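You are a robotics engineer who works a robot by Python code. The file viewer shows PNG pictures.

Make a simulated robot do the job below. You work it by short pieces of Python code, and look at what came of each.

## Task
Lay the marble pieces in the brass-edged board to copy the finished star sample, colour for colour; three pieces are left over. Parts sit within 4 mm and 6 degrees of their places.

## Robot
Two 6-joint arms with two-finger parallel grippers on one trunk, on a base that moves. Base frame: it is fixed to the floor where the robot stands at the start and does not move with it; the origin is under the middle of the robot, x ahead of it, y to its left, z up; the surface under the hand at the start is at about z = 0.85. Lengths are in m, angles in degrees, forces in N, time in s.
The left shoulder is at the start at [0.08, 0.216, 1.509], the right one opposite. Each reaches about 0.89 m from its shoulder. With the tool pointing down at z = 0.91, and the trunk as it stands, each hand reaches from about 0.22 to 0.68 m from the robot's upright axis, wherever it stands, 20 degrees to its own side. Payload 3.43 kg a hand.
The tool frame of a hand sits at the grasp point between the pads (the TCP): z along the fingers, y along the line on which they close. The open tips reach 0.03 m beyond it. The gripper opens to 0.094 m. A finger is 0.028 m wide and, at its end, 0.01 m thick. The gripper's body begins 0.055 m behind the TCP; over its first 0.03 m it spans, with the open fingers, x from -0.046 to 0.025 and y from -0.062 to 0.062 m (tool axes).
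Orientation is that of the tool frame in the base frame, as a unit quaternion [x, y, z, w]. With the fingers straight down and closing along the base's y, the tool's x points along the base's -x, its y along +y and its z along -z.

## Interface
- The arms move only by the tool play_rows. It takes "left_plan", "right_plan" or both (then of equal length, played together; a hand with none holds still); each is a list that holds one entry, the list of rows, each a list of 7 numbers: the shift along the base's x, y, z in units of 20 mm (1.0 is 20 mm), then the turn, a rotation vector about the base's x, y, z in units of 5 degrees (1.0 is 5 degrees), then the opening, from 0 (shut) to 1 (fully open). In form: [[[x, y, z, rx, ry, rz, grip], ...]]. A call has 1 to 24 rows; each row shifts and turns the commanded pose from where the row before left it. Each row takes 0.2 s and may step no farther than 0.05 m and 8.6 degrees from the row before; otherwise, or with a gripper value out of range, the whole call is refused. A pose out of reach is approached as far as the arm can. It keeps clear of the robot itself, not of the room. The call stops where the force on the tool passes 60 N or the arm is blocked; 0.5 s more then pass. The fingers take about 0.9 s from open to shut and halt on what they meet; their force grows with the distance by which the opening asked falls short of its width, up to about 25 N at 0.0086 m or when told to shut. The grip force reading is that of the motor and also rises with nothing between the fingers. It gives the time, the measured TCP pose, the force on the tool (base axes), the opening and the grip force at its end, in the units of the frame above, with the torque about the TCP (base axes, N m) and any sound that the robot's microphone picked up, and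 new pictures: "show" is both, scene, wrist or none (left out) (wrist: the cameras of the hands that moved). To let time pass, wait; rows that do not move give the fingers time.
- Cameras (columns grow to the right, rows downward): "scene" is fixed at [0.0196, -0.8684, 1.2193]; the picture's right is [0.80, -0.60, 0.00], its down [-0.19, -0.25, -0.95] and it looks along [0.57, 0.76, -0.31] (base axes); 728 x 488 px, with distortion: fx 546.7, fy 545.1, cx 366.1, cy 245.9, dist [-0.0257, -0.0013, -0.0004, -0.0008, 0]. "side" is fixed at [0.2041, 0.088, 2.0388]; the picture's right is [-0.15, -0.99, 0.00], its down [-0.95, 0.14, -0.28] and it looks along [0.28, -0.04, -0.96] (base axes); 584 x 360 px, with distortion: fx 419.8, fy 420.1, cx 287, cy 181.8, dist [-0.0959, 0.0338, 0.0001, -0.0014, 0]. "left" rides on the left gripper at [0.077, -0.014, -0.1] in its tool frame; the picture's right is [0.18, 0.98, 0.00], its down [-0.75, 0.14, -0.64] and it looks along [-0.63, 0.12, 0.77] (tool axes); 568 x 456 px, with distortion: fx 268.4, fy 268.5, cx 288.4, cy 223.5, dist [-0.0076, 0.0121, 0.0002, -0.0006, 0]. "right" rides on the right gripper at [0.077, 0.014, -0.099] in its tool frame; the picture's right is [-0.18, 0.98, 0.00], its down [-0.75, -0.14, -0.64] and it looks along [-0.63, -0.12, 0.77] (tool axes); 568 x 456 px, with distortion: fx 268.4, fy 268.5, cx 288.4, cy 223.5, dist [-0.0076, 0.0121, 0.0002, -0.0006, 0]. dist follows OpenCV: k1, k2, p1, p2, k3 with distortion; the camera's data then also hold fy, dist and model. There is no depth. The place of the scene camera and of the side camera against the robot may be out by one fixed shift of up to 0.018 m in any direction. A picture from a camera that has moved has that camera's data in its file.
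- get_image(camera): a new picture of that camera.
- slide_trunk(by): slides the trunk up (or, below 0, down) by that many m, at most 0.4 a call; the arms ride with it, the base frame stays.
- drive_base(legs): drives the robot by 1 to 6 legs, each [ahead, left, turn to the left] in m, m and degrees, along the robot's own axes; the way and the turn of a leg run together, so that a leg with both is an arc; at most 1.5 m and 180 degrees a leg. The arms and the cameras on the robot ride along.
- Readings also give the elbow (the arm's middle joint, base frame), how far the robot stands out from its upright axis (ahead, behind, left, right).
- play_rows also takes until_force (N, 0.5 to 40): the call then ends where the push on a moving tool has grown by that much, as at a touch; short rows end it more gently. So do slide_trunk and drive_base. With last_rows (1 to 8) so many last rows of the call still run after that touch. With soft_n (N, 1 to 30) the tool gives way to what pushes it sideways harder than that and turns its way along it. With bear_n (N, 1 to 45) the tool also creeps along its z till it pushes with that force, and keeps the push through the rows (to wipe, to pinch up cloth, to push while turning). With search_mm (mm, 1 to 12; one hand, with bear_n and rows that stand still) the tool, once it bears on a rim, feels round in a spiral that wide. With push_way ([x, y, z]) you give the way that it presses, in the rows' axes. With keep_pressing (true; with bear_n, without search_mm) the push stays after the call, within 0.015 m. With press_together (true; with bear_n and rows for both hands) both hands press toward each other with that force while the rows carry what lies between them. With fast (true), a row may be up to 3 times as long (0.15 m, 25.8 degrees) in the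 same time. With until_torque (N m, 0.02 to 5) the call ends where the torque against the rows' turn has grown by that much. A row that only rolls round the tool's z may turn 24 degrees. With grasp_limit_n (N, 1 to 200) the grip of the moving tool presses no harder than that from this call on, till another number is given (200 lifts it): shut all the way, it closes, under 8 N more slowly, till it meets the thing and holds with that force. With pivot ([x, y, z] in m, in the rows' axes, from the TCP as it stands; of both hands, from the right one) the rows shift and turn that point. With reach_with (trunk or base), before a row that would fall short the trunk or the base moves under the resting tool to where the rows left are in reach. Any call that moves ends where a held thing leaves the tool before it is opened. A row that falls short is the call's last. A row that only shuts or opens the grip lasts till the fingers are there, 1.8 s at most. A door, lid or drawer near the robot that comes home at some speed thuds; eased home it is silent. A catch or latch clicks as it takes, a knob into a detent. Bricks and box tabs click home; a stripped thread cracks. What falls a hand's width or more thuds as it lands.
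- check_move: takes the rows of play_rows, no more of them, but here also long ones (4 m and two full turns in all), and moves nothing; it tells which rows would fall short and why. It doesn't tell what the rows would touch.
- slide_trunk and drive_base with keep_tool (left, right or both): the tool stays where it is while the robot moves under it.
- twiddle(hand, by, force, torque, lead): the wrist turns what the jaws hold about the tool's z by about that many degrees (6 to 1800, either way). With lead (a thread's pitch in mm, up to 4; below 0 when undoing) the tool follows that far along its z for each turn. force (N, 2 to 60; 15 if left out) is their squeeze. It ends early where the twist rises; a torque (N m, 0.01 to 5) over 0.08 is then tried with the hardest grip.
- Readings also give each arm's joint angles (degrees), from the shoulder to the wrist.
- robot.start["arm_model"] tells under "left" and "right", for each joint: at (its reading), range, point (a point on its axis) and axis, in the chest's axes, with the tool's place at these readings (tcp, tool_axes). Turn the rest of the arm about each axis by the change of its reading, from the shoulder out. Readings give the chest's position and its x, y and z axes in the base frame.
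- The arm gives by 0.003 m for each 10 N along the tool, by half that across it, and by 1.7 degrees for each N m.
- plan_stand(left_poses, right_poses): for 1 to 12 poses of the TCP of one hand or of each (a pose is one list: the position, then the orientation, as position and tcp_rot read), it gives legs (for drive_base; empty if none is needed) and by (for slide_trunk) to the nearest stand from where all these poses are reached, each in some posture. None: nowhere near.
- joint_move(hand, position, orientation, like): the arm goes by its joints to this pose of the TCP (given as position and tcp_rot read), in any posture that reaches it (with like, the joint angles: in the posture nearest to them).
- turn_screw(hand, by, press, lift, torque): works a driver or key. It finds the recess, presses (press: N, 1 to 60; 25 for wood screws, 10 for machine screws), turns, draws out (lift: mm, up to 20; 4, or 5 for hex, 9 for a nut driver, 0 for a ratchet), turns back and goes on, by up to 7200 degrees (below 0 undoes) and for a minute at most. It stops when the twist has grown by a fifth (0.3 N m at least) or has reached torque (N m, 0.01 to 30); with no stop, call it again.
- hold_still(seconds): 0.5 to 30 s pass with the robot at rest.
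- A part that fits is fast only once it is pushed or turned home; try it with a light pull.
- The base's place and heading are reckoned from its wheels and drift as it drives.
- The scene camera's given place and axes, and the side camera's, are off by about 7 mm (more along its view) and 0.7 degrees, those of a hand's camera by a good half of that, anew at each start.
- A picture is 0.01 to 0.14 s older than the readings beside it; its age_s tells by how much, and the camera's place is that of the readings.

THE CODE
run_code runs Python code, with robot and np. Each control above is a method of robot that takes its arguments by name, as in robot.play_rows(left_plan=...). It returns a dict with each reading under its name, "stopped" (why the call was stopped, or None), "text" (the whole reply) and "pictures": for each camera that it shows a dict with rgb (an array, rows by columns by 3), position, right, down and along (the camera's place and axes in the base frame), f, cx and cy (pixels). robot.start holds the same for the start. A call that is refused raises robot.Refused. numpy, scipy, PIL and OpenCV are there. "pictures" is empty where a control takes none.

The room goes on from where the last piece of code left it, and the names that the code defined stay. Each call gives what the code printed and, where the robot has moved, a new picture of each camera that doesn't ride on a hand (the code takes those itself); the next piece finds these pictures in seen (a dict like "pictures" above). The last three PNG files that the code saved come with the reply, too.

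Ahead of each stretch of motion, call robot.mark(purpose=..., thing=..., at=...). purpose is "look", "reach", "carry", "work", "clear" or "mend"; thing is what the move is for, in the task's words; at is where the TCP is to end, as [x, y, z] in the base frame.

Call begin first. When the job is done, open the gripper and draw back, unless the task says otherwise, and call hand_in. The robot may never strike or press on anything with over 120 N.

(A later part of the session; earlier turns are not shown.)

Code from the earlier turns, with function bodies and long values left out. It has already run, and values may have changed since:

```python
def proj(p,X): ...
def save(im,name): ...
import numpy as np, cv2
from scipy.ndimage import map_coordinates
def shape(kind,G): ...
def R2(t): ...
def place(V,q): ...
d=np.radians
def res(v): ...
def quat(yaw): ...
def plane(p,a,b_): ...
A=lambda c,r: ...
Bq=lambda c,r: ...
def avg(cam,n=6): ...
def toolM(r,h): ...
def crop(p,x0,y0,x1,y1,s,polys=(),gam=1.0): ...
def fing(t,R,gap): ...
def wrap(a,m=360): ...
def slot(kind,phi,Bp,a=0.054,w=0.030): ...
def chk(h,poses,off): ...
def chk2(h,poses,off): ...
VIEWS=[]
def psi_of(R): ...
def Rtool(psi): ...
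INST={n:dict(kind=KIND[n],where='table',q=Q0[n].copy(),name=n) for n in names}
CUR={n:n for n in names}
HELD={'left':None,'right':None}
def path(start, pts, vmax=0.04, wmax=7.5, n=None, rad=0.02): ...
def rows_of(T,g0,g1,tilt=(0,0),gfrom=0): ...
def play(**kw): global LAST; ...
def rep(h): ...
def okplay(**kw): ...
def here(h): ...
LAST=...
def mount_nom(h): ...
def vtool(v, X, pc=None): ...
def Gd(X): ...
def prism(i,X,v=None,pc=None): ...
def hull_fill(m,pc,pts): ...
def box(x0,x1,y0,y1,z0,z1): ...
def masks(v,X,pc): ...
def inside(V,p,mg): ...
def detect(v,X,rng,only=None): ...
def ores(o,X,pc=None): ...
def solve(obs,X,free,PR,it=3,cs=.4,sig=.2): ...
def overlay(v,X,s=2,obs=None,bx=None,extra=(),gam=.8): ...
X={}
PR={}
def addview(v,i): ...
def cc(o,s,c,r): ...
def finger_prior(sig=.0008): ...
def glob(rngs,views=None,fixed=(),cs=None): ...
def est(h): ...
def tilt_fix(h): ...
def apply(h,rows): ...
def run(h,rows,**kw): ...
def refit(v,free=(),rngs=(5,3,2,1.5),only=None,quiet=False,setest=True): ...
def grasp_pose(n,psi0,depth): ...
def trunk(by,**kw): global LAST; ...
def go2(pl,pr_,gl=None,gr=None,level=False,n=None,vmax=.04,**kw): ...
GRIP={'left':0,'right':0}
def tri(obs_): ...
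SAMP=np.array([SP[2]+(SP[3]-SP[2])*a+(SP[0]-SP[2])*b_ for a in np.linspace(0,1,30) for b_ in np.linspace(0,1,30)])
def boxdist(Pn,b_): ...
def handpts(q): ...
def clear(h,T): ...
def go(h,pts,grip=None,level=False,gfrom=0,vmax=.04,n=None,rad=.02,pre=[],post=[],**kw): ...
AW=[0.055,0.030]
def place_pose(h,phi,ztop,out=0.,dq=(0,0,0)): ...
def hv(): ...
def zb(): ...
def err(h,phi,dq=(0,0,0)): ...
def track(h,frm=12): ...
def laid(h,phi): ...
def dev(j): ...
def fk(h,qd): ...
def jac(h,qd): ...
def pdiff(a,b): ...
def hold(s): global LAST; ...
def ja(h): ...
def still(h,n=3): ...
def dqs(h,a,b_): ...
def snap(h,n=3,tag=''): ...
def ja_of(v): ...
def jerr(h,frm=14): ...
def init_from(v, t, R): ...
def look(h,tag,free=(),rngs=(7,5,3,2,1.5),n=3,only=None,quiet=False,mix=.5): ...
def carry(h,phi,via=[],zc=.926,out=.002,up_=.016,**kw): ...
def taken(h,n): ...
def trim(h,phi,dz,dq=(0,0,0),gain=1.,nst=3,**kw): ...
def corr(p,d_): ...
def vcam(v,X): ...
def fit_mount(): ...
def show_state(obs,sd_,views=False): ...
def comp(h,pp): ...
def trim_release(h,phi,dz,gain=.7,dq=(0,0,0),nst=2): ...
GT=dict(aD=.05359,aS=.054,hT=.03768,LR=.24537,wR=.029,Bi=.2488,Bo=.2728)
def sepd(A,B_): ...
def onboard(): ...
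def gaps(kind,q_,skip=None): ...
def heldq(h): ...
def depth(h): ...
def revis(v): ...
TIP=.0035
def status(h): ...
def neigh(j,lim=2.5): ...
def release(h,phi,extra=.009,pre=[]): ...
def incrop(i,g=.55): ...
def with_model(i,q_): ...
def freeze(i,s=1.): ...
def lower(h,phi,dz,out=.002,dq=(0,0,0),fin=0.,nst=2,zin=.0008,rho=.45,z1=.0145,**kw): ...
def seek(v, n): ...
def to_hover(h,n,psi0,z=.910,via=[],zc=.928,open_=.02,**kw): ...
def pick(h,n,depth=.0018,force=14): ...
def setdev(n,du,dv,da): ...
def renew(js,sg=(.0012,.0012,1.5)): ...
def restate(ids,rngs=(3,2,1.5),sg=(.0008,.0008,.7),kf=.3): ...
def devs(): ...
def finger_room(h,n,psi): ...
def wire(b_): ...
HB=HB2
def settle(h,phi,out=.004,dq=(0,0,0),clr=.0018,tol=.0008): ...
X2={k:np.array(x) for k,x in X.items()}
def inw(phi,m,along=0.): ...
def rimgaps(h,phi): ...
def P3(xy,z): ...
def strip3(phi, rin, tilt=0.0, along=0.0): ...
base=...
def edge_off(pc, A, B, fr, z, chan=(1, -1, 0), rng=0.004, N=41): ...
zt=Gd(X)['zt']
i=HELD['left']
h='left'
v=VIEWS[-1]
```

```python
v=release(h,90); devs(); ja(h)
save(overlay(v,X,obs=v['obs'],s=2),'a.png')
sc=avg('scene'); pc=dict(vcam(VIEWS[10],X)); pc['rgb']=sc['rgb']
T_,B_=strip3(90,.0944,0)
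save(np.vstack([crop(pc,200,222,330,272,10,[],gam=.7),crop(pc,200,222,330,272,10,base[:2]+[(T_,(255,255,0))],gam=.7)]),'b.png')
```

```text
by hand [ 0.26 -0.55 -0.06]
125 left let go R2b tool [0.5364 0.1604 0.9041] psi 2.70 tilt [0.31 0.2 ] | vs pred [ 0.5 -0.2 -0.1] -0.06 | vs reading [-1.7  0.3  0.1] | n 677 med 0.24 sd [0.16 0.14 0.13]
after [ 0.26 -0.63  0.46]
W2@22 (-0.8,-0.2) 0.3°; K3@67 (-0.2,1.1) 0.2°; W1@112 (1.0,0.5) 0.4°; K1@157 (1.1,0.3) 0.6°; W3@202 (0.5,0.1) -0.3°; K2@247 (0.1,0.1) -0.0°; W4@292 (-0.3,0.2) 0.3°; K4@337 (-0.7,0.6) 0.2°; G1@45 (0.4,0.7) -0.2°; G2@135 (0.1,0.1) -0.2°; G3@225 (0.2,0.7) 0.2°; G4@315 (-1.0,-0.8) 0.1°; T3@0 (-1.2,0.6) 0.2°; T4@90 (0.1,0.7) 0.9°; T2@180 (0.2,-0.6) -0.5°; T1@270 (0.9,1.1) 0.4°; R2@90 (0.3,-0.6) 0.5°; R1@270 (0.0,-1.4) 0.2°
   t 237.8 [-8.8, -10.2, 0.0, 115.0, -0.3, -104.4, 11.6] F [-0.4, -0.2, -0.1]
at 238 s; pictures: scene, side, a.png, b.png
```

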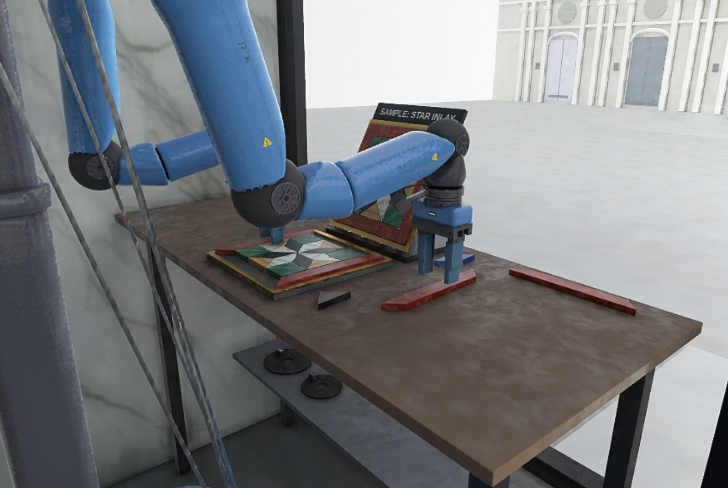

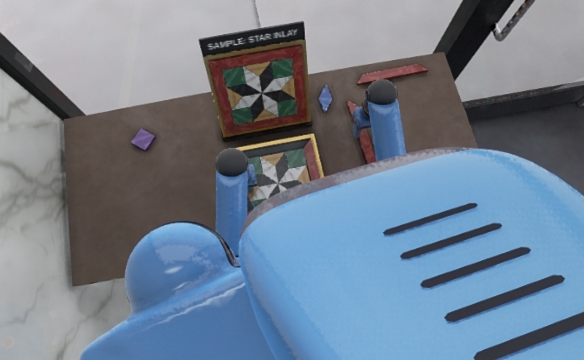

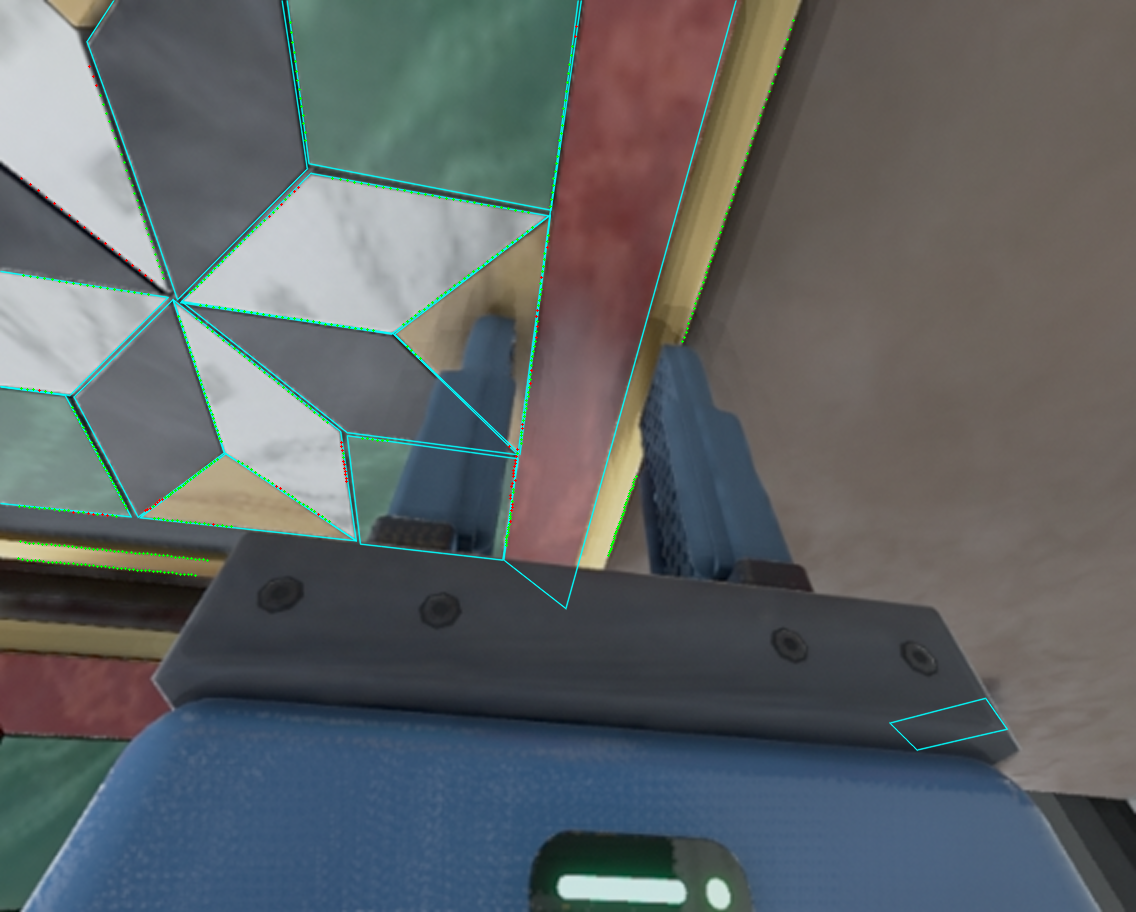

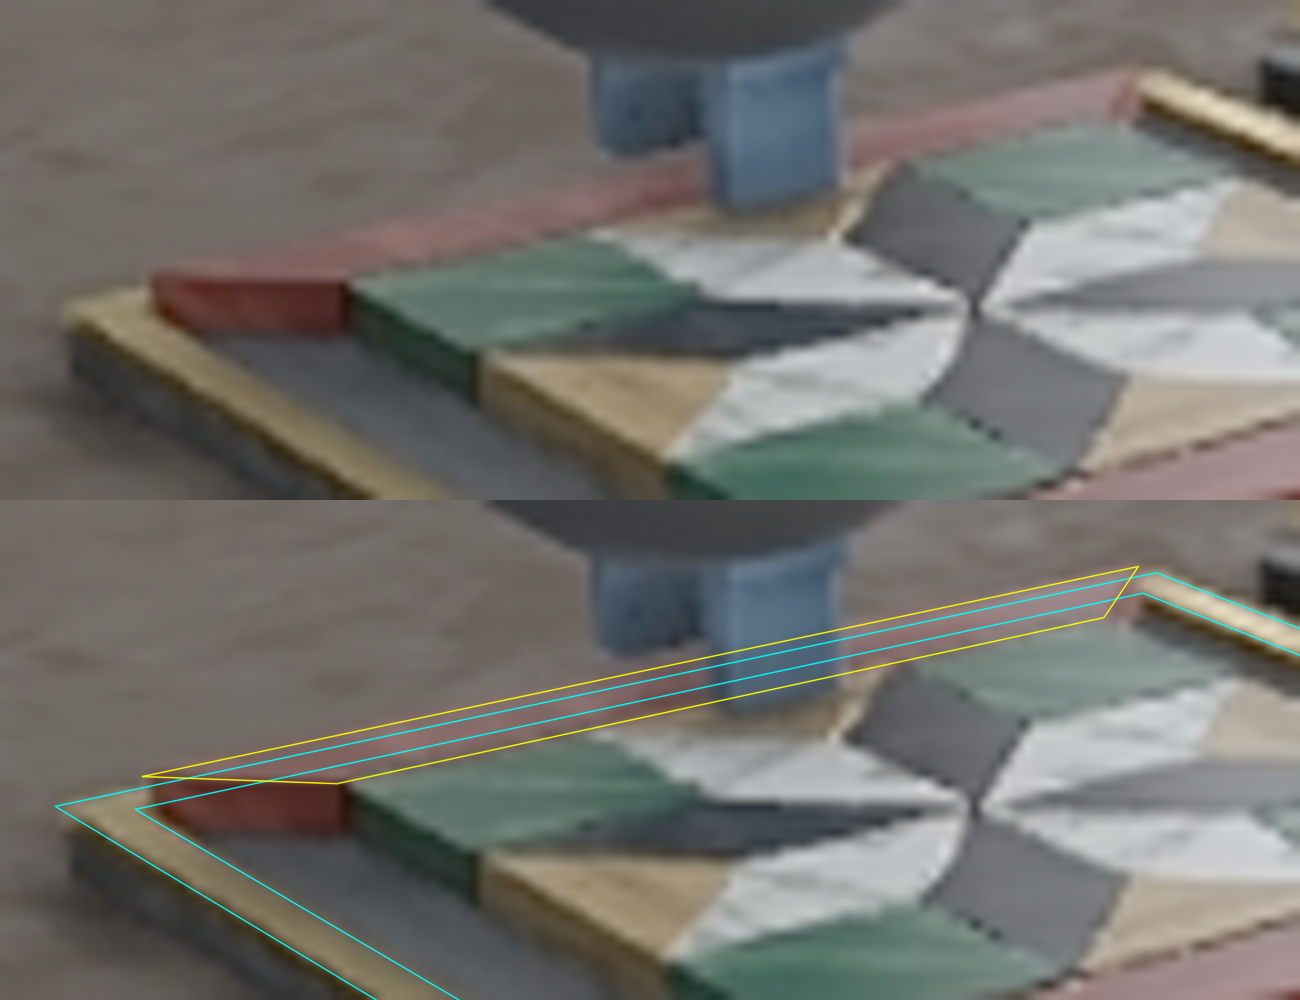

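```python
j=CUR['R2']; X[j][2]=slot('R',90,X['B'],*AW)[2]; X[j][:2]=slot('R',90,X['B'],*AW)[:2]+inw(90,.0002,-.0003)[:2]; print(dev(j))
def tryp(h,pts,**kw):
    T=path(est(h),pts,n=kw.pop('n',None),**kw); r=robot.check_move(**{h+'_plan':[rows_of(T,GRIP[h],GRIP[h])]}); print(len(T)-1,r['text'][:600]); return T
e=est('left')
for P in ([.60,.45,1.0,10],[.62,.48,1.02,15],[.58,.42,.975,10]):
    tryp('left',[np.r_[e[:2],.93,e[3]],np.array([.57,.27,.94,5]),np.array(P)])
e=est('right')
print(slot('R',0,X['B'],*AW),slot('R',180,X['B'],*AW))
tryp('right',[np.r_[e[:2],.926,e[3]],np.array([.58,-.12,.926,-45]),np.array([.60,0,.926,-87.4]),np.array([.65,.057,.926,-87.4]),np.array([.65,.057,.904,-87.4])])
tryp('right',[np.r_[e[:2],.926,e[3]],np.array([.55,-.12,.926,-45]),np.array([.43,.047,.926,-87.4]),np.array([.43,.047,.904,-87.4])])
tryp('right',[np.r_[e[:2],.926,e[3]],np.array([.55,-.12,.926,45]),np.array([.43,.047,.926,92.6]),np.array([.43,.047,.904,92.6])])
print(robot.start['arm_model']['right'])
```

```text
(np.float64(0.29999999999994875), np.float64(-0.19999999999999415), np.float64(0.0))
11 left hand would fall short: row 8, 9, 11 (row 8: joint 5 at its end (1 is at the shoulder); short by 0.02 m and 1.0 degrees; the last pose is in reach with the trunk moved by 0.05 m; with reach_with the robot looks for a place from which the rows are in reach)
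12 left hand would fall short: row 8, 9, 10, 12 (row 8: joint 5 at its end (1 is at the shoulder); short by 0.03 m and 1.0 degrees; the last pose is in reach with the trunk moved by 0.05 m; with reach_with the robot looks for a place from which the rows are in reach)
10 every row is in reach
[0.64870964 0.05694926 3.18648333] [0.43114729 0.04717617 6.32807598]
18 every row is in reach
16 every row is in reach
15 every row is in reach
{'at': [-8.41, 17.82, 0.0, 96.6, 0.0, -114.42, 8.4], 'range': [[-107.0, 107.0], [-66.0, 124.0], [0.0, 0.0], [2.0, 147.0], [-164.0, 164.0], [-115.0, 115.0], [-172.0, 172.0]], 'point': [[0.0796, -0.2157, 0.1021], [0.0796, -0.2157, 0.0002], [0.1126, -0.2108, -0.1033], [0.2243, -0.1943, -0.3335], [0.331, -0.1785, -0.3251], [0.5254, -0.1498, -0.2358], [0.5255, -0.1498, -0.3058]], 'axis': [[0.0003, 0.0, -1.0], [0.1462, -0.9893, 0.0], [0.0, 0.0, 0.0], [0.1462, -0.9893, 0.0], [0.9006, 0.1331, 0.4137], [0.1461, -0.9893, 0.0001], [0.0004, 0.0, -1.0]], 'slides': [False, False, False, False, False, False, False], 'tcp': [0.5255, -0.1498, -0.4408], 'tool_axes': [[-1.0, 0.0, -0.0004], [0.0, 1.0, 0.0], [0.0004, 0.0, -1.0]]}
at 238 s; pictures: scene, side
```

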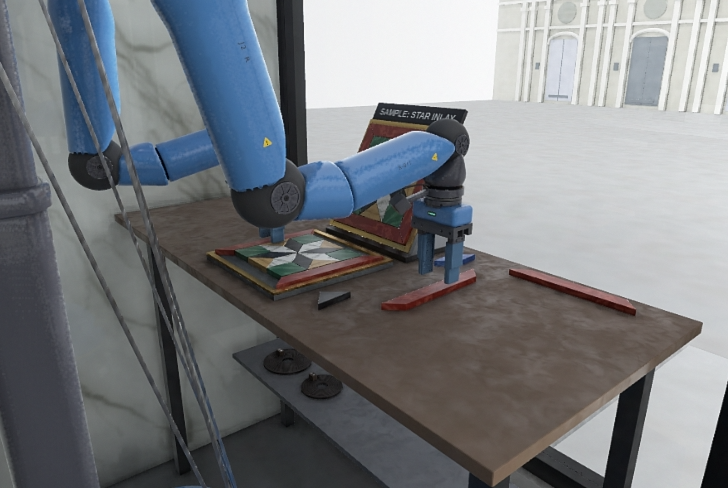

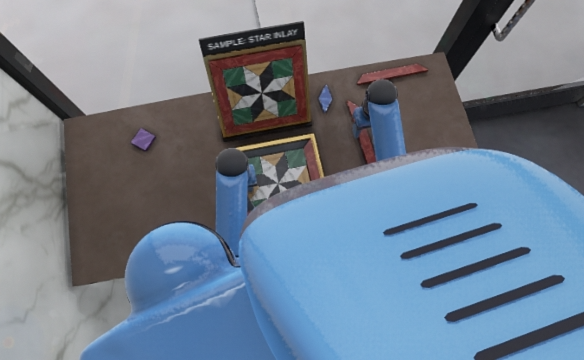

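```python
e=est('left'); P=np.array([.58,.42,.972,10])
robot.mark(purpose='clear',thing='laid red strip',at=P[:3].tolist())
go('left',[np.r_[e[:2],.93,e[3]],np.array([.57,.27,.942,5]),P],rad=.03); ja('left')
print(clear('right',[np.array([.6517,.057,z_,-87.4]) for z_ in (.904,.915,.926)]), SAMP.min(0),SAMP.max(0),HB)
print(est('right'),X['R3'],X2['R3'])
X['R3'][:2]=X2['R3'][:2]-[0,.0006]
v=look('right','over R3',[],mix=1.)
save(overlay(v,X,obs=v['obs'],s=2),'a.png')
```

```text
t 240.2 [33.6, 8.8, 0.0, 106.8, 0.2, -115.4, -23.3] F [-0.2, 0.2, 0.0]
(np.float64(0.014003432837971811), np.float64(0.1924331333416041)) [ 0.71116943 -0.07700173  0.86445817] [0.86812823 0.20192281 1.14739322] [(-0.015, 0.015, -0.05, 0.05, -0.055, 0.03), (-0.046, 0.025, -0.062, 0.062, -0.09, -0.055), (-0.055, 0, -0.042, 0.042, -0.17, -0.08), (0, 0.11, -0.05, 0.05, -0.17, -0.08), (-0.05, 0.05, -0.05, 0.05, -0.26, -0.09)]
[ 0.65798815 -0.22740482  0.91045208  4.79589478] [ 0.65776571 -0.22596706 -1.47650926] [ 0.65802085 -0.22686159 -1.47573662]
126 right over R3 tool [ 0.6583 -0.2288  0.9103] psi 4.78 tilt [-0.2   0.38] | vs pred [ 0.3 -1.4 -0.1] -0.02 | vs reading [ 0.3  1.1 -0.7] | n 210 med 0.17 sd [0.24 0.59 0.54]
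at 240 s; pictures: scene, side, a.png
```

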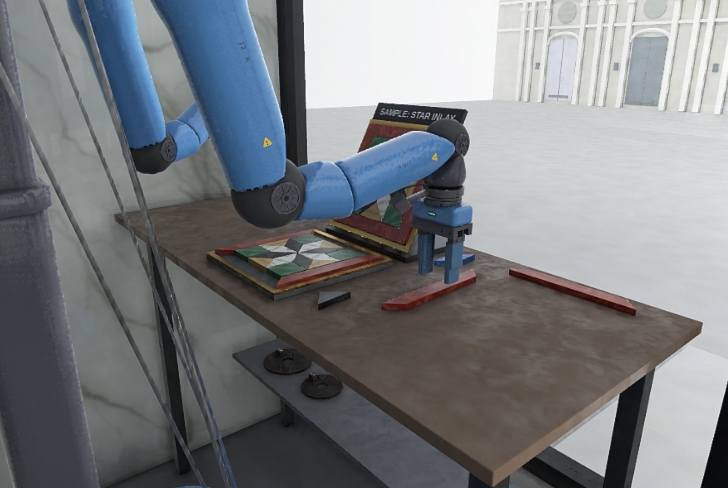

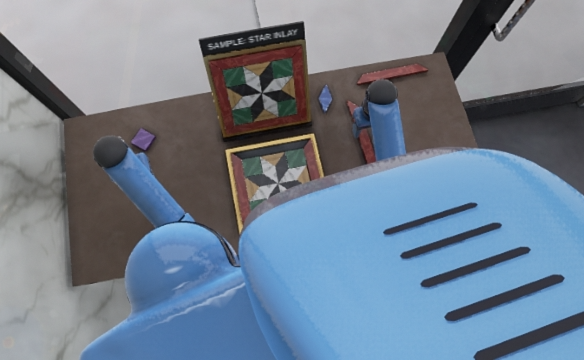

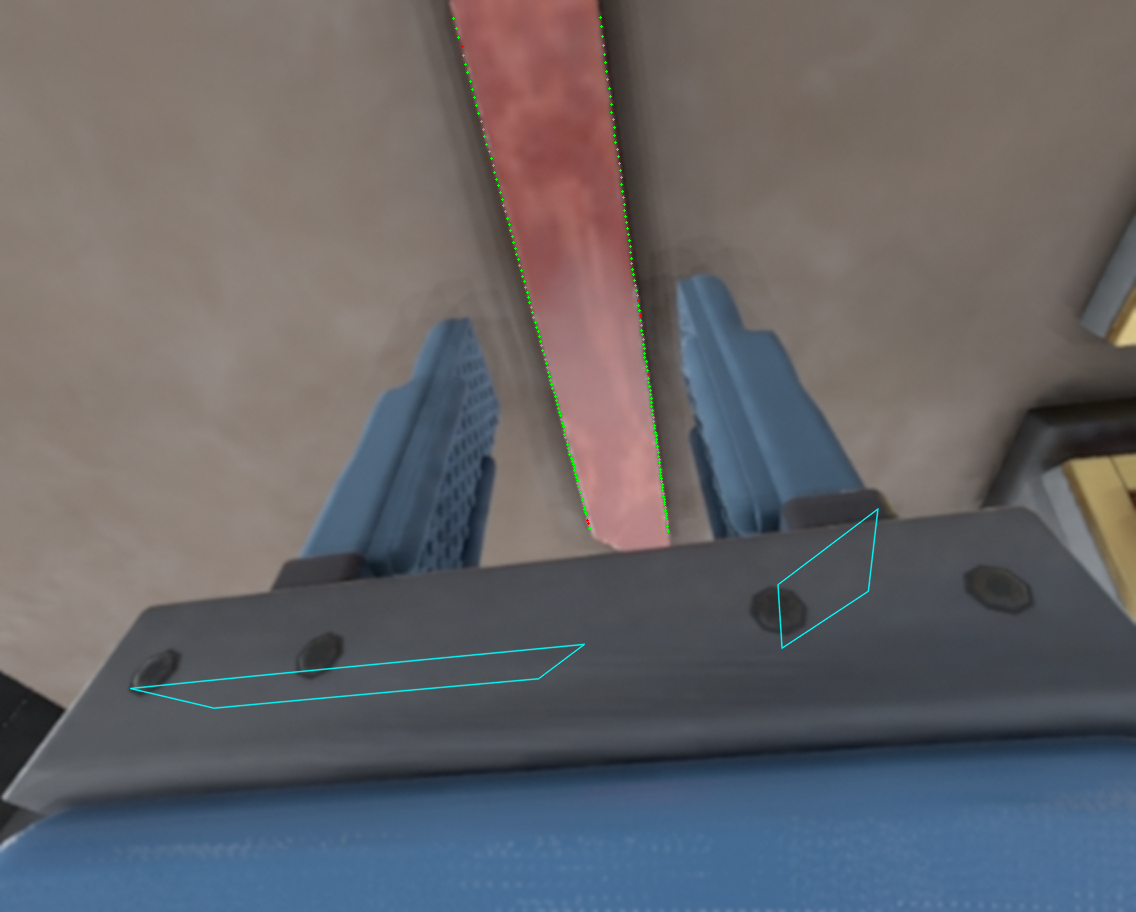

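```python
ph=dict(vcam(v,X)); ph['rgb']=avg('right',8)['rgb']; Q=place(shape('R',GT),X['R3']); print(Q)
save(crop(ph,285,250,340,285,20,[(P3(Q,zt),(0,255,255))]),'a.png')
print('mitre',edge_off(ph,Q[0],Q[1],np.linspace(.1,.18,6),zt,rng=.0025))
print('inner',edge_off(ph,Q[3],Q[0],np.linspace(.85,.97,12),zt,rng=.003))
print('outer',edge_off(ph,Q[1],Q[2],np.linspace(.15,.25,12),zt,rng=.003))
# side camera: strips' far mitres against the board
sd_=avg('side',8); ps=dict(vcam(VIEWS[11],X)); print(ps['position'],sd_['position'])
```

```text
[[ 0.75265486 -0.23307698]
 [ 0.77879578 -0.20147552]
 [ 0.53451564 -0.22457647]
 [ 0.56611711 -0.25071738]]
mitre (np.float64(0.26075929101531836), np.float64(56.60315046948526), np.float64(20.77712138663763))
inner (np.float64(-0.2285563857844482), np.float64(59.24810361884395), np.float64(9.521319280764454))
outer (np.float64(0.010602680491484523), np.float64(58.5884516999228), np.float64(8.196351109206436))
[0.20193461 0.07864932 2.04928056] [0.2041 0.088  2.0388]
at 240 s; pictures: a.png
```

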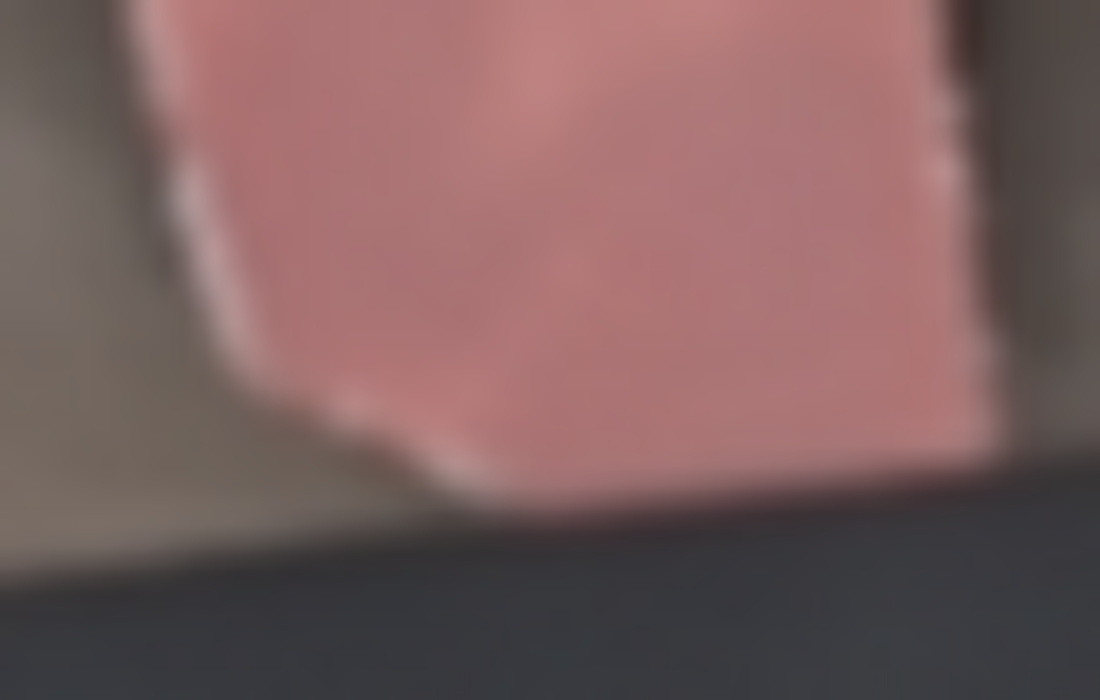

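```python
def endpoly(Q): return np.array([Q[0]+(Q[3]-Q[0])*.2,Q[0],Q[1],Q[1]+(Q[2]-Q[1])*.3])
u_=(Q[0]-Q[3])/np.linalg.norm(Q[0]-Q[3])
save(crop(ph,285,250,340,285,20,[(P3(endpoly(Q),zt),(0,255,255)),(P3(endpoly(Q)+u_*.002,zt),(255,255,0))]),'a.png')
for s_ in (0,.001,.002):
    Q2=Q+u_*s_; print(s_,'mitre',edge_off(ph,Q2[0],Q2[1],np.linspace(.06,.14,6),zt,rng=.003))
```

```text
0 mitre (np.float64(0.3683231310653828), np.float64(56.39750789525312), np.float64(18.012513660819252))
0.001 mitre (np.float64(-0.029742633948273353), np.float64(55.07859161590765), np.float64(14.897006995427823))
0.002 mitre (np.float64(-0.3975582377123196), np.float64(51.59918523543929), np.float64(12.895475127544076))
at 240 s; pictures: a.png
```

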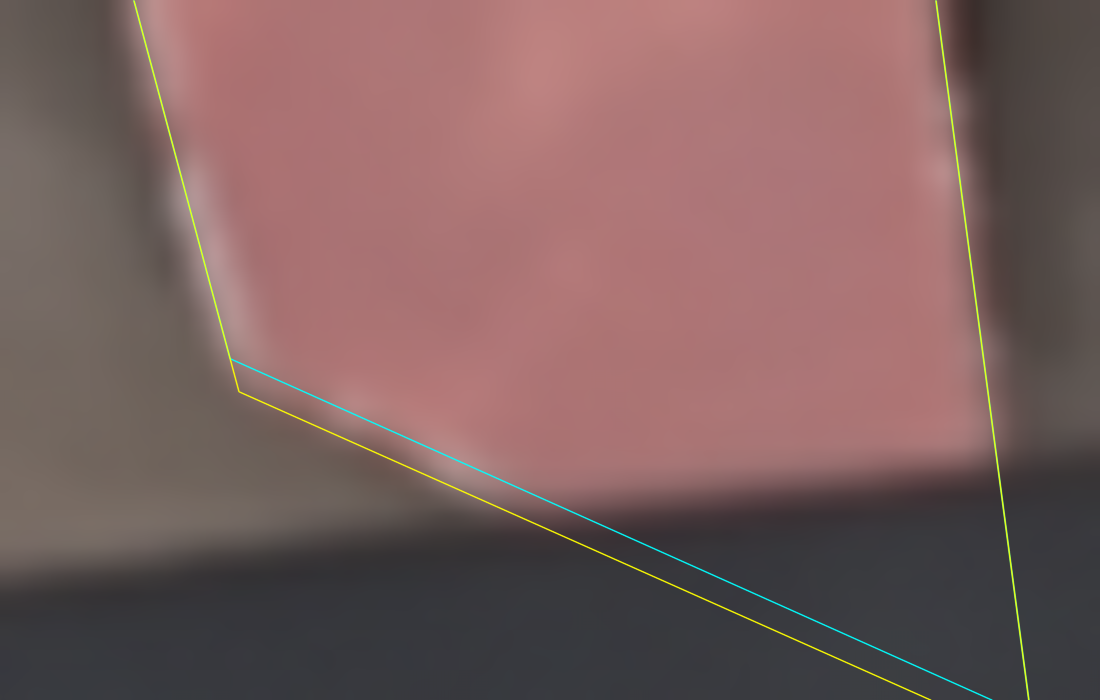

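```python
X['R3'][:2]+=u_*.0005; vh=v; phh=ph
v=pick('right','R3',depth=.0013,force=18)
save(overlay(v,X,obs=v['obs'],s=2),'a.png'); ja('right')
```

```text
by scene x -0.21 depth 1.14
127 right shut R3 tool [ 0.6586 -0.2261  0.888 ] psi 5.43 tilt [0.12 0.03] | vs pred [0.1 1.1 0.4] 0.02 | vs reading [-2.1  0.8  1.8] | n 97 med 0.10 sd [0.7 0.7 0.7]
    R3h xy [-0.21 -0.5 ] yaw -90.04 depth 1.95 tilt [-0.05  0.08] sd [1.   0.06 0.28] [0.07 0.25 0.22]
   gap 0.0287 grip 14.9
   t 243.8 [0.0, 8.6, 0.0, 91.3, 0.0, -99.8, -5.5] F [0.8, 0.1, -0.2]
at 244 s; pictures: scene, side, a.png
```

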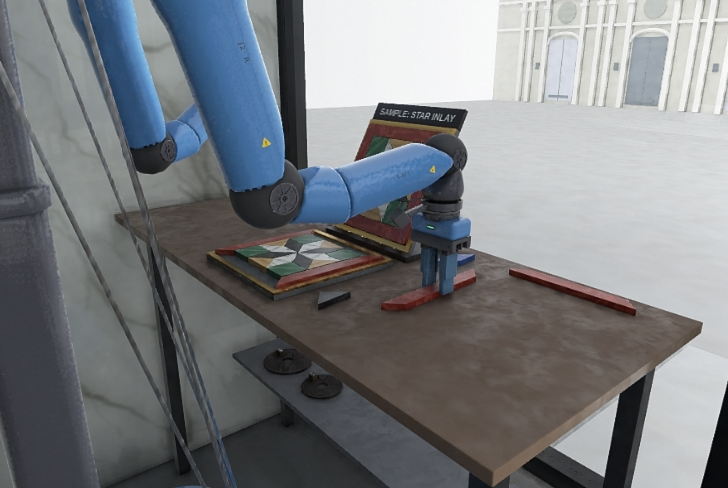

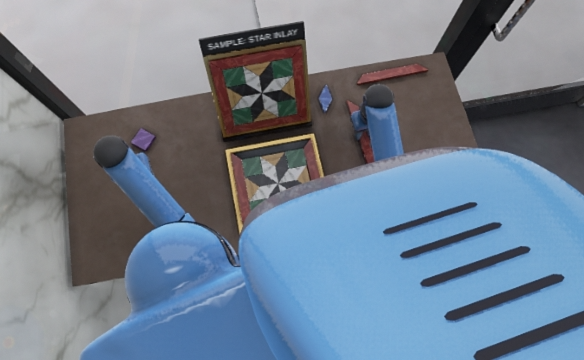

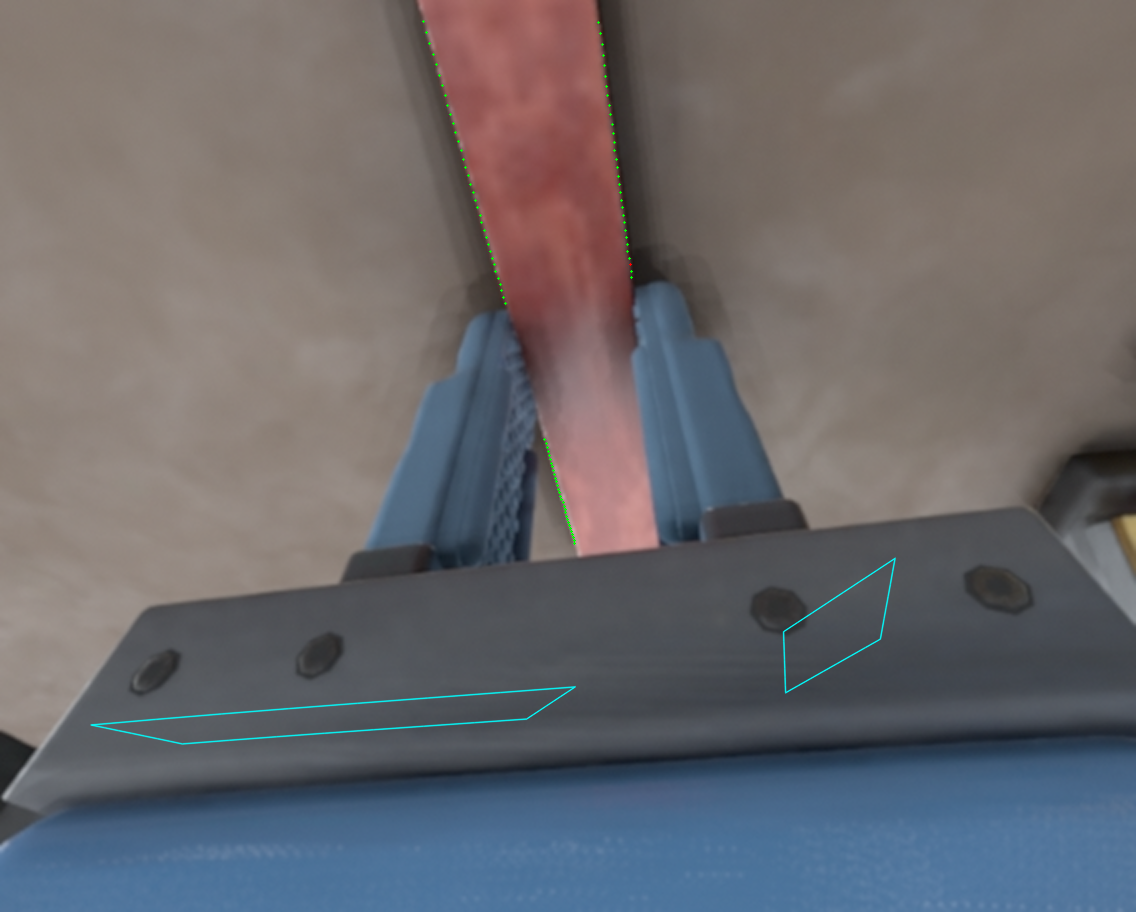

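```python
from scipy.ndimage import gaussian_filter
def hand3(v,i,loc):
    t,R=vtool(v,X); x=X[i]; Rf=R@np.diag([-1.,1,-1]); xy=loc@R2(x[2]).T+x[:2]
    return np.c_[xy,np.full(len(xy),x[3])]@Rf.T+t
def grain(ph_h,n,v_s,rgb_s,sgn):
    i=n+'h'; a=np.arange(-.011,.0111,.0005); l=np.arange(.022,.088,.0005)*sgn; A_,L_=np.meshgrid(a,l); 
    def samp(pc,P):
        uv=proj(pc,P); im=pc['rgb'].astype(float).sum(2); ok=(uv[:,1]>1).reshape(A_.shape)
        g=np.log(map_coordinates(im,[uv[:,1],uv[:,0]],order=1,mode='nearest')+1).reshape(A_.shape); return gaussian_filter(g,1.2)-gaussian_filter(g,6),ok
    loc=np.c_[A_.ravel(),L_.ravel()]; g0,ok0=samp(ph_h,P3(place(loc,X[n]),Gd(X)['zt']))
    ps_=dict(vcam(v_s,X)); ps_['rgb']=rgb_s; out=[]
    for s_ in np.arange(-.004,.0041,.0001):
        g1,ok1=samp(ps_,hand3(v_s,i,loc+[0,s_*sgn])); m=ok0&ok1; m[:8]=False; m[-8:]=False
        out.append((np.corrcoef(g0[m],g1[m])[0,1],s_))
    c_,s_=max(out); g1,_=samp(ps_,hand3(v_s,i,loc+[0,s_*sgn]))
    save(cv2.resize(np.clip(128+np.hstack([g0,g1])*2000,0,255).astype(np.uint8),None,fx=6,fy=6),'g.png')
    return c_,s_   # s_>0: the grain lies nearer the camera side than modelled
rs=avg('right',8)['rgb']
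print(hand3(v,'R3h',shape('R',GT)).round(4),place(shape('R',GT),X['R3']).round(4))
print(grain(phh,'R3',v,rs,-1))
```

```text
[[ 0.7531 -0.2322  0.8601]
 [ 0.7793 -0.2006  0.8602]
 [ 0.535  -0.2237  0.8597]
 [ 0.5666 -0.2498  0.8597]] [[ 0.7532 -0.233 ]
 [ 0.7793 -0.2014]
 [ 0.535  -0.2245]
 [ 0.5666 -0.2507]]
(np.float64(0.9281942567841858), np.float64(0.0009999999999999913))
at 244 s; pictures: g.png
```

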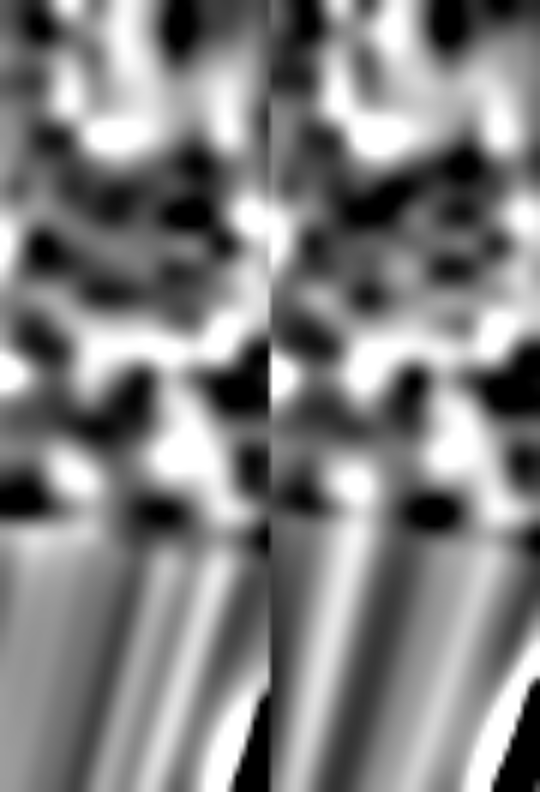

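```python
i=HELD['right']; X[i][0]=-.0012; PR[i][0][0]=-.0012
h='right'; print(place_pose(h,0,zb()+.017,out=.003))
v=carry('right',0,via=[np.array([.62,-.12,.926,-50]),np.array([.632,-.01,.926,-87.4])],out=.003,up_=.017); ja('right'); status('right'); rimgaps('right',0)
save(overlay(v,X,obs=v['obs'],s=2),'a.png')
```

```text
[  0.65226129   0.05590794   0.91385634 -87.38831602]
128 right over 0 tool [0.6531 0.0561 0.9136] psi -87.14 tilt [-0.28 -0.19] | vs pred [ 0.9  0.2 -0.2] 0.24 | vs reading [0.4 1.3 1.1] | n 667 med 0.25 sd [0.11 0.12 0.12]
    R3h xy [-1.2  -0.53] yaw -90.02 depth 1.94 tilt [-0.05  0.08] sd [0.15 0.05 0.14] [0.05 0.1  0.1 ]
   to go: -3.82 -0.30 -16.76 mm -0.26 deg
   t 248.3 [-35.0, 22.4, 0.0, 76.7, 0.2, -99.2, 122.2] F [0.6, -0.2, -2.1]
   gaps now {'T3': 5.91, 'R1': 4.67, 'G4': 5.9, 'R2': 2.79, 'G1': 3.77, 'rim': -3.23} real tip clearance 11.31
   outer corners: to rim [-3.23 -2.12] ends to rim [1.82 1.61]
at 248 s; pictures: scene, side, a.png
```

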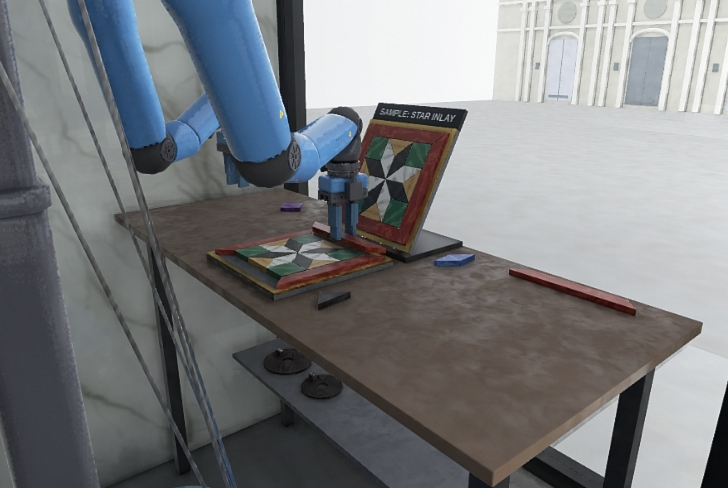

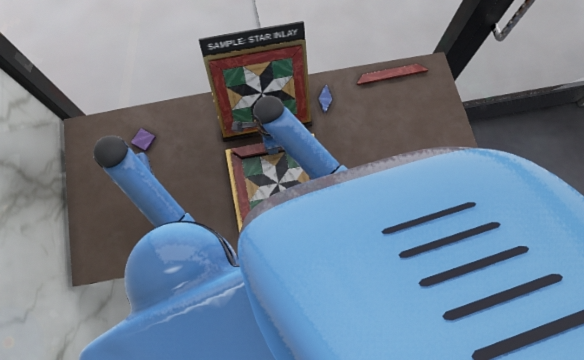

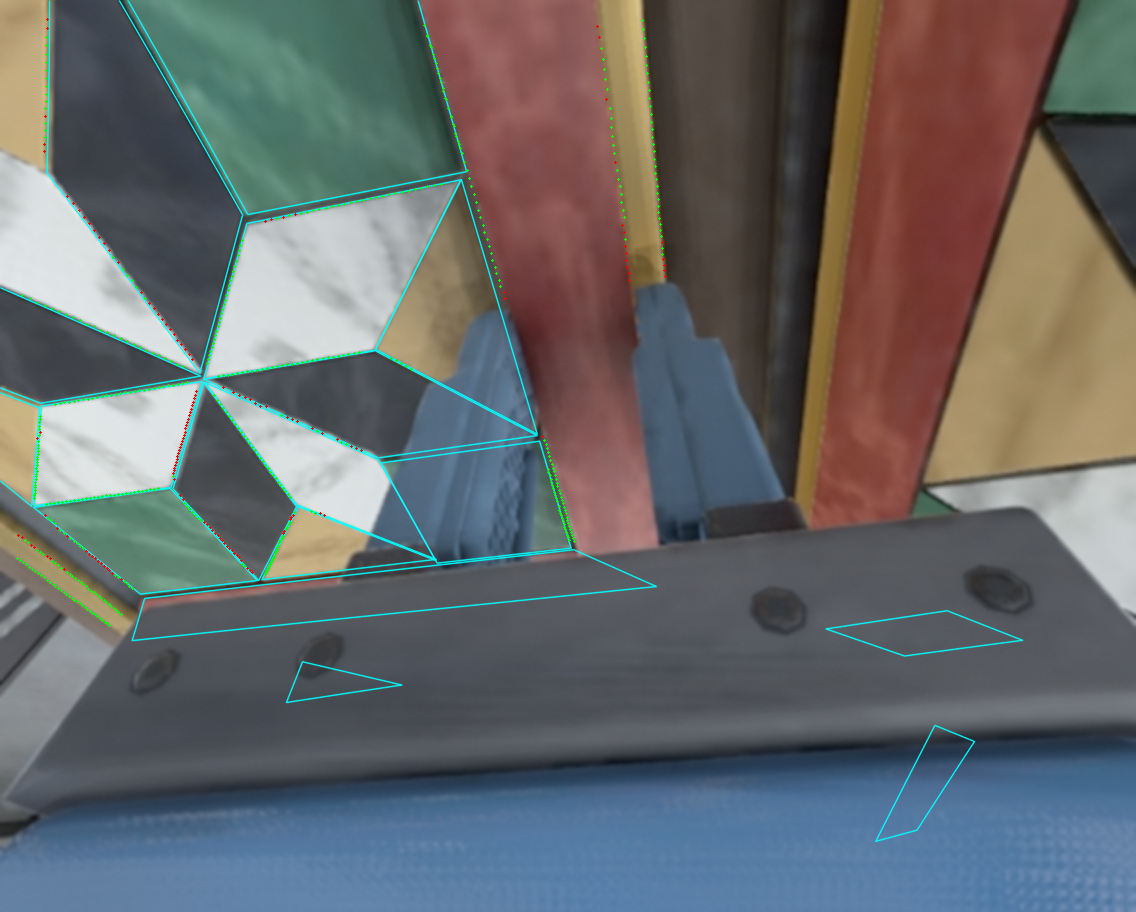

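```python
sc=avg('scene',8); pc=dict(vcam(VIEWS[10],X)); pc['rgb']=sc['rgb']
sd_=avg('side',8); ps=dict(vcam(VIEWS[11],X)); ps['rgb']=sd_['rgb']
Hs=hand3(v,'R3h',shape('R',GT)); 
others=[(P3(place(shape(INST[j]['kind'],GT),X[j]),zb()),(0,255,0)) for j in onboard() if j[0] in 'RG']
pl=base[:2]+others+[(Hs,(255,255,0)),(Hs-[0,0,.0114],(255,0,255))]
save(np.vstack([crop(pc,300,215,400,275,12,[],gam=.7),crop(pc,300,215,400,275,12,pl,gam=.7)]),'a.png')
save(np.vstack([crop(ps,220,125,330,175,12,[],gam=.7),crop(ps,220,125,330,175,12,pl[:-1],gam=.7)]),'b.png')
```

```text
at 248 s; pictures: a.png, b.png
```

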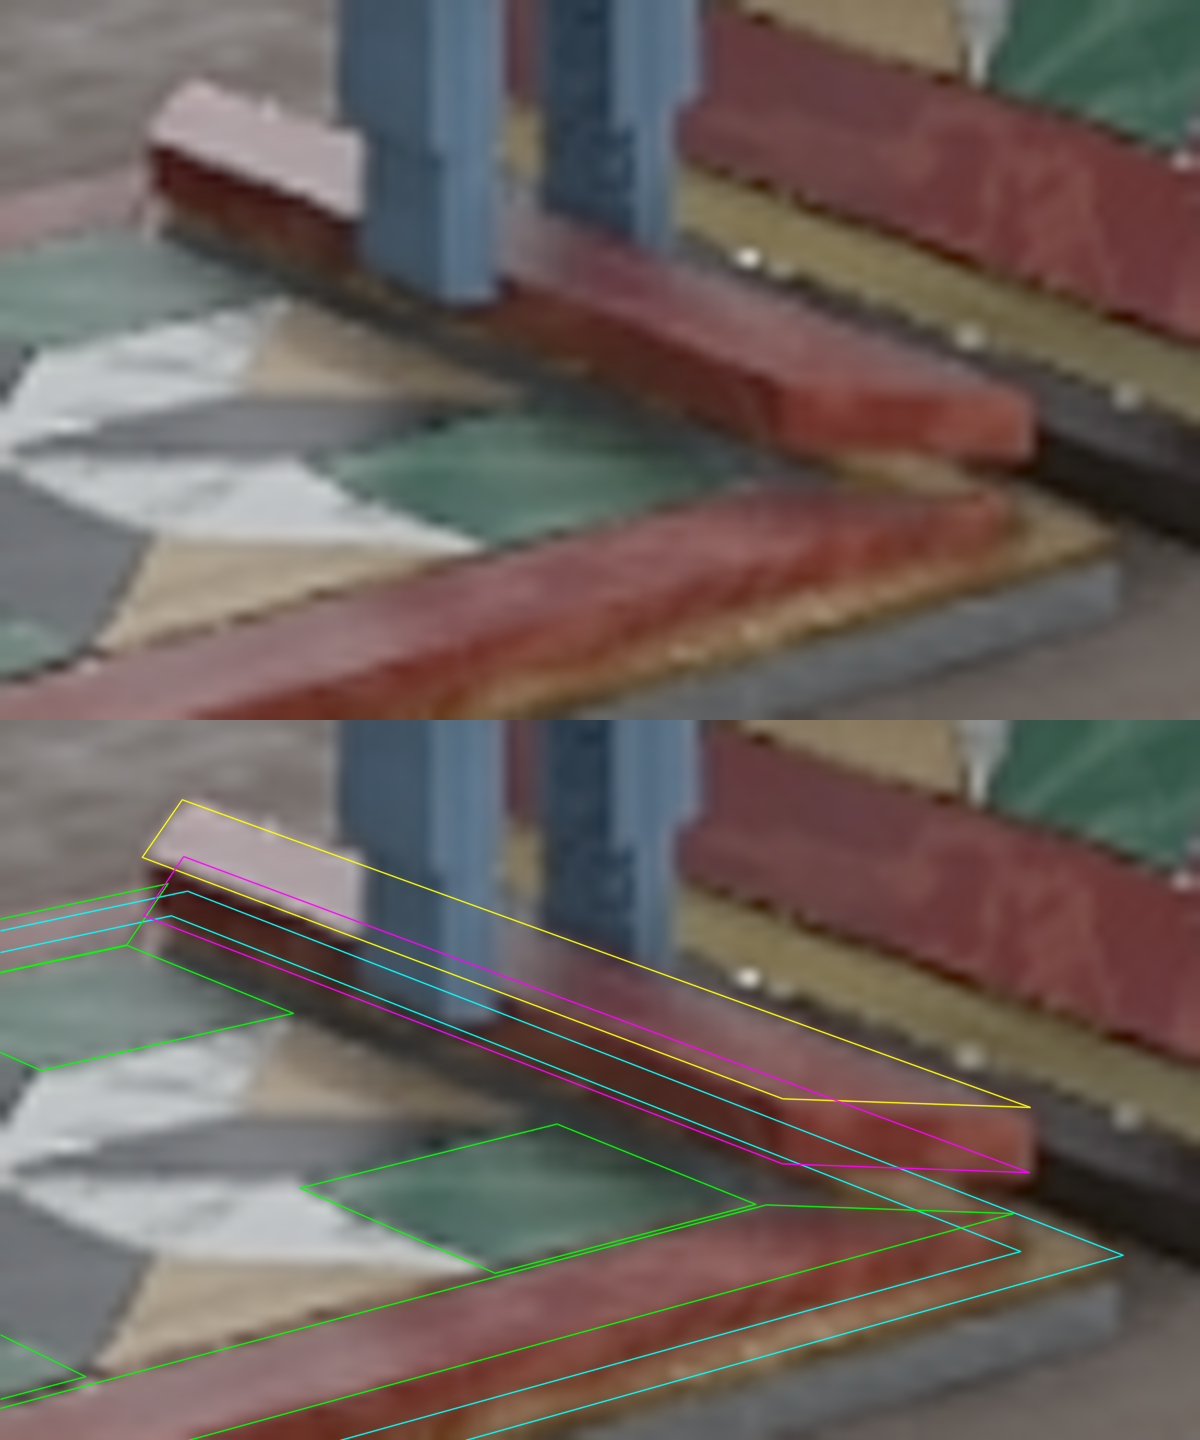

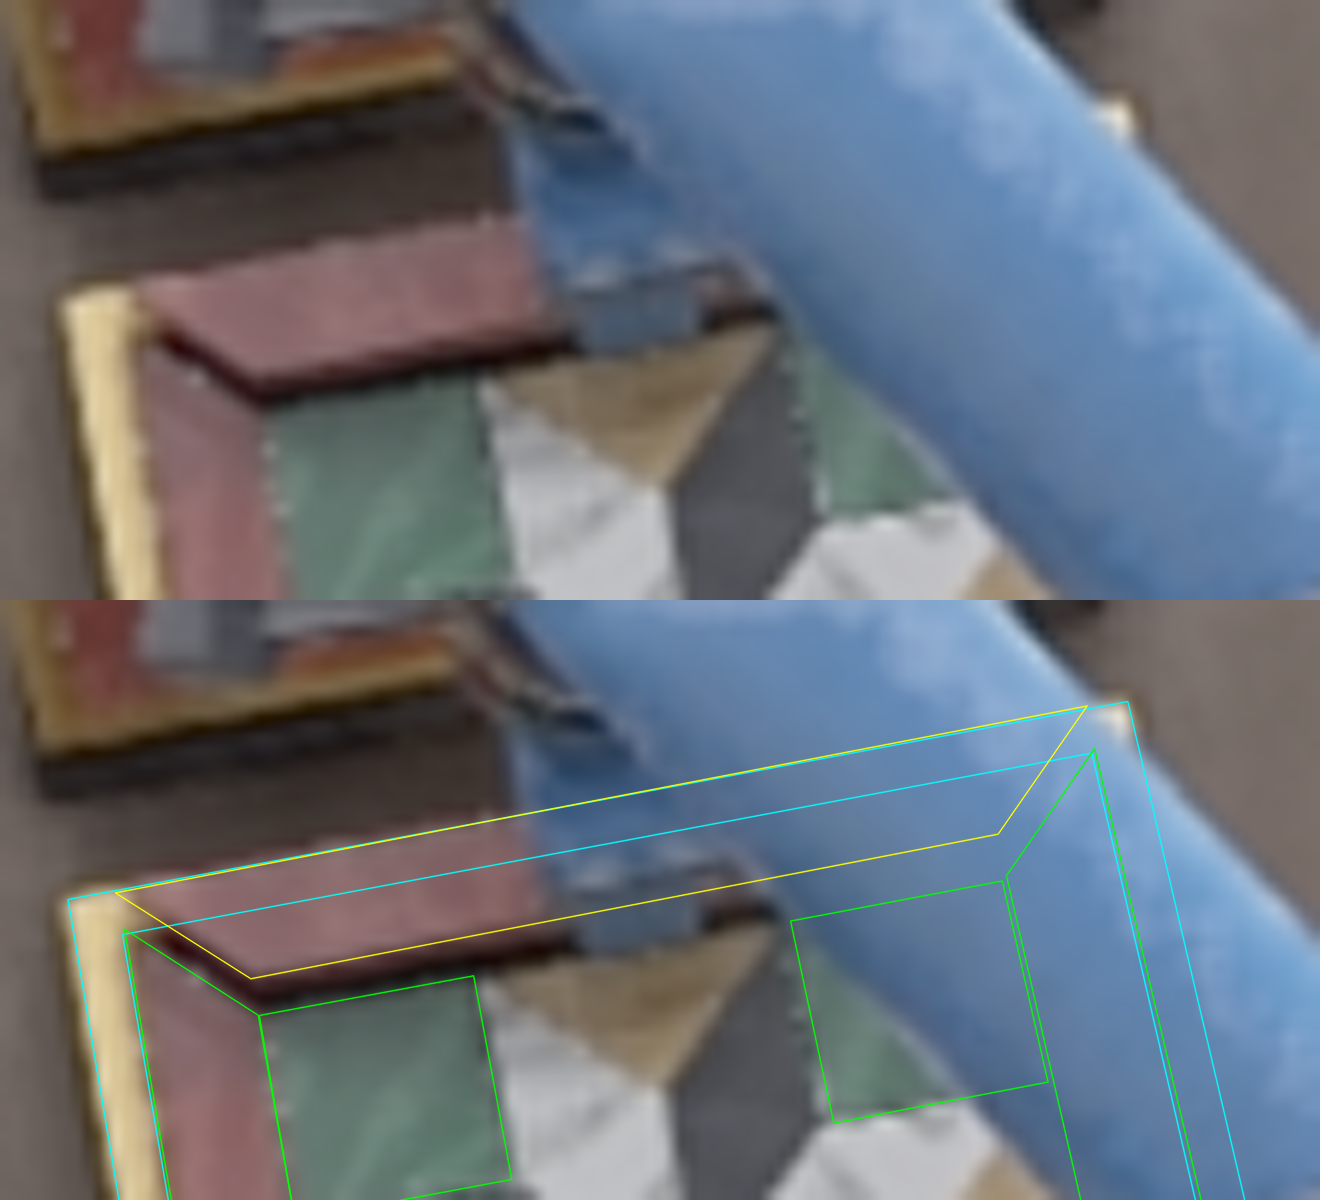

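```python
e=lower(h,0,depth(h)+TIP+.0016,out=.0025,dq=inw(0,.0005,-.0002)+[0,0,d(.05)],until_force=6); status(h); rimgaps(h,0); print(LAST['stopped'])
v=VIEWS[-1]; save(overlay(v,X,obs=v['obs'],s=2),'a.png')
```

```text
comp [0.38 0.07 0.   0.  ]
129 right down 0 tool [0.6497 0.0551 0.9043] psi -87.18 tilt [-0.3  -0.12] | vs pred [ 0.5 -0.5  0.4] 0.17 | vs reading [ 0.4  1.5 -0.1] | n 691 med 0.30 sd [0.11 0.1  0.11]
    R3h xy [-1.2  -0.57] yaw -89.98 depth 1.88 tilt [-0.04  0.07] sd [0.15 0.04 0.14] [0.05 0.1  0.1 ]
   to go: -0.87 0.45 -7.41 mm -0.22 deg
   cmd dq [-0.22 -0.64 -0.76  0.    1.4   0.43] excess [ 0.11  0.01  0.06  0.07 -0.05 -0.28]
   t 250.0 [-35.1, 21.7, 0.0, 76.0, 0.2, -97.8, 122.4] F [-0.7, 0.5, -2.3]
   gaps now {'T3': 2.41, 'K4': 2.71, 'W2': 2.62, 'R1': 1.67, 'G4': 2.41, 'R2': 0.85, 'G1': 0.26, 'rim': 0.23} real tip clearance 2.03
   outer corners: to rim [0.23 1.4 ] ends to rim [1.04 2.39]
None
at 250 s; pictures: scene, side, a.png
```

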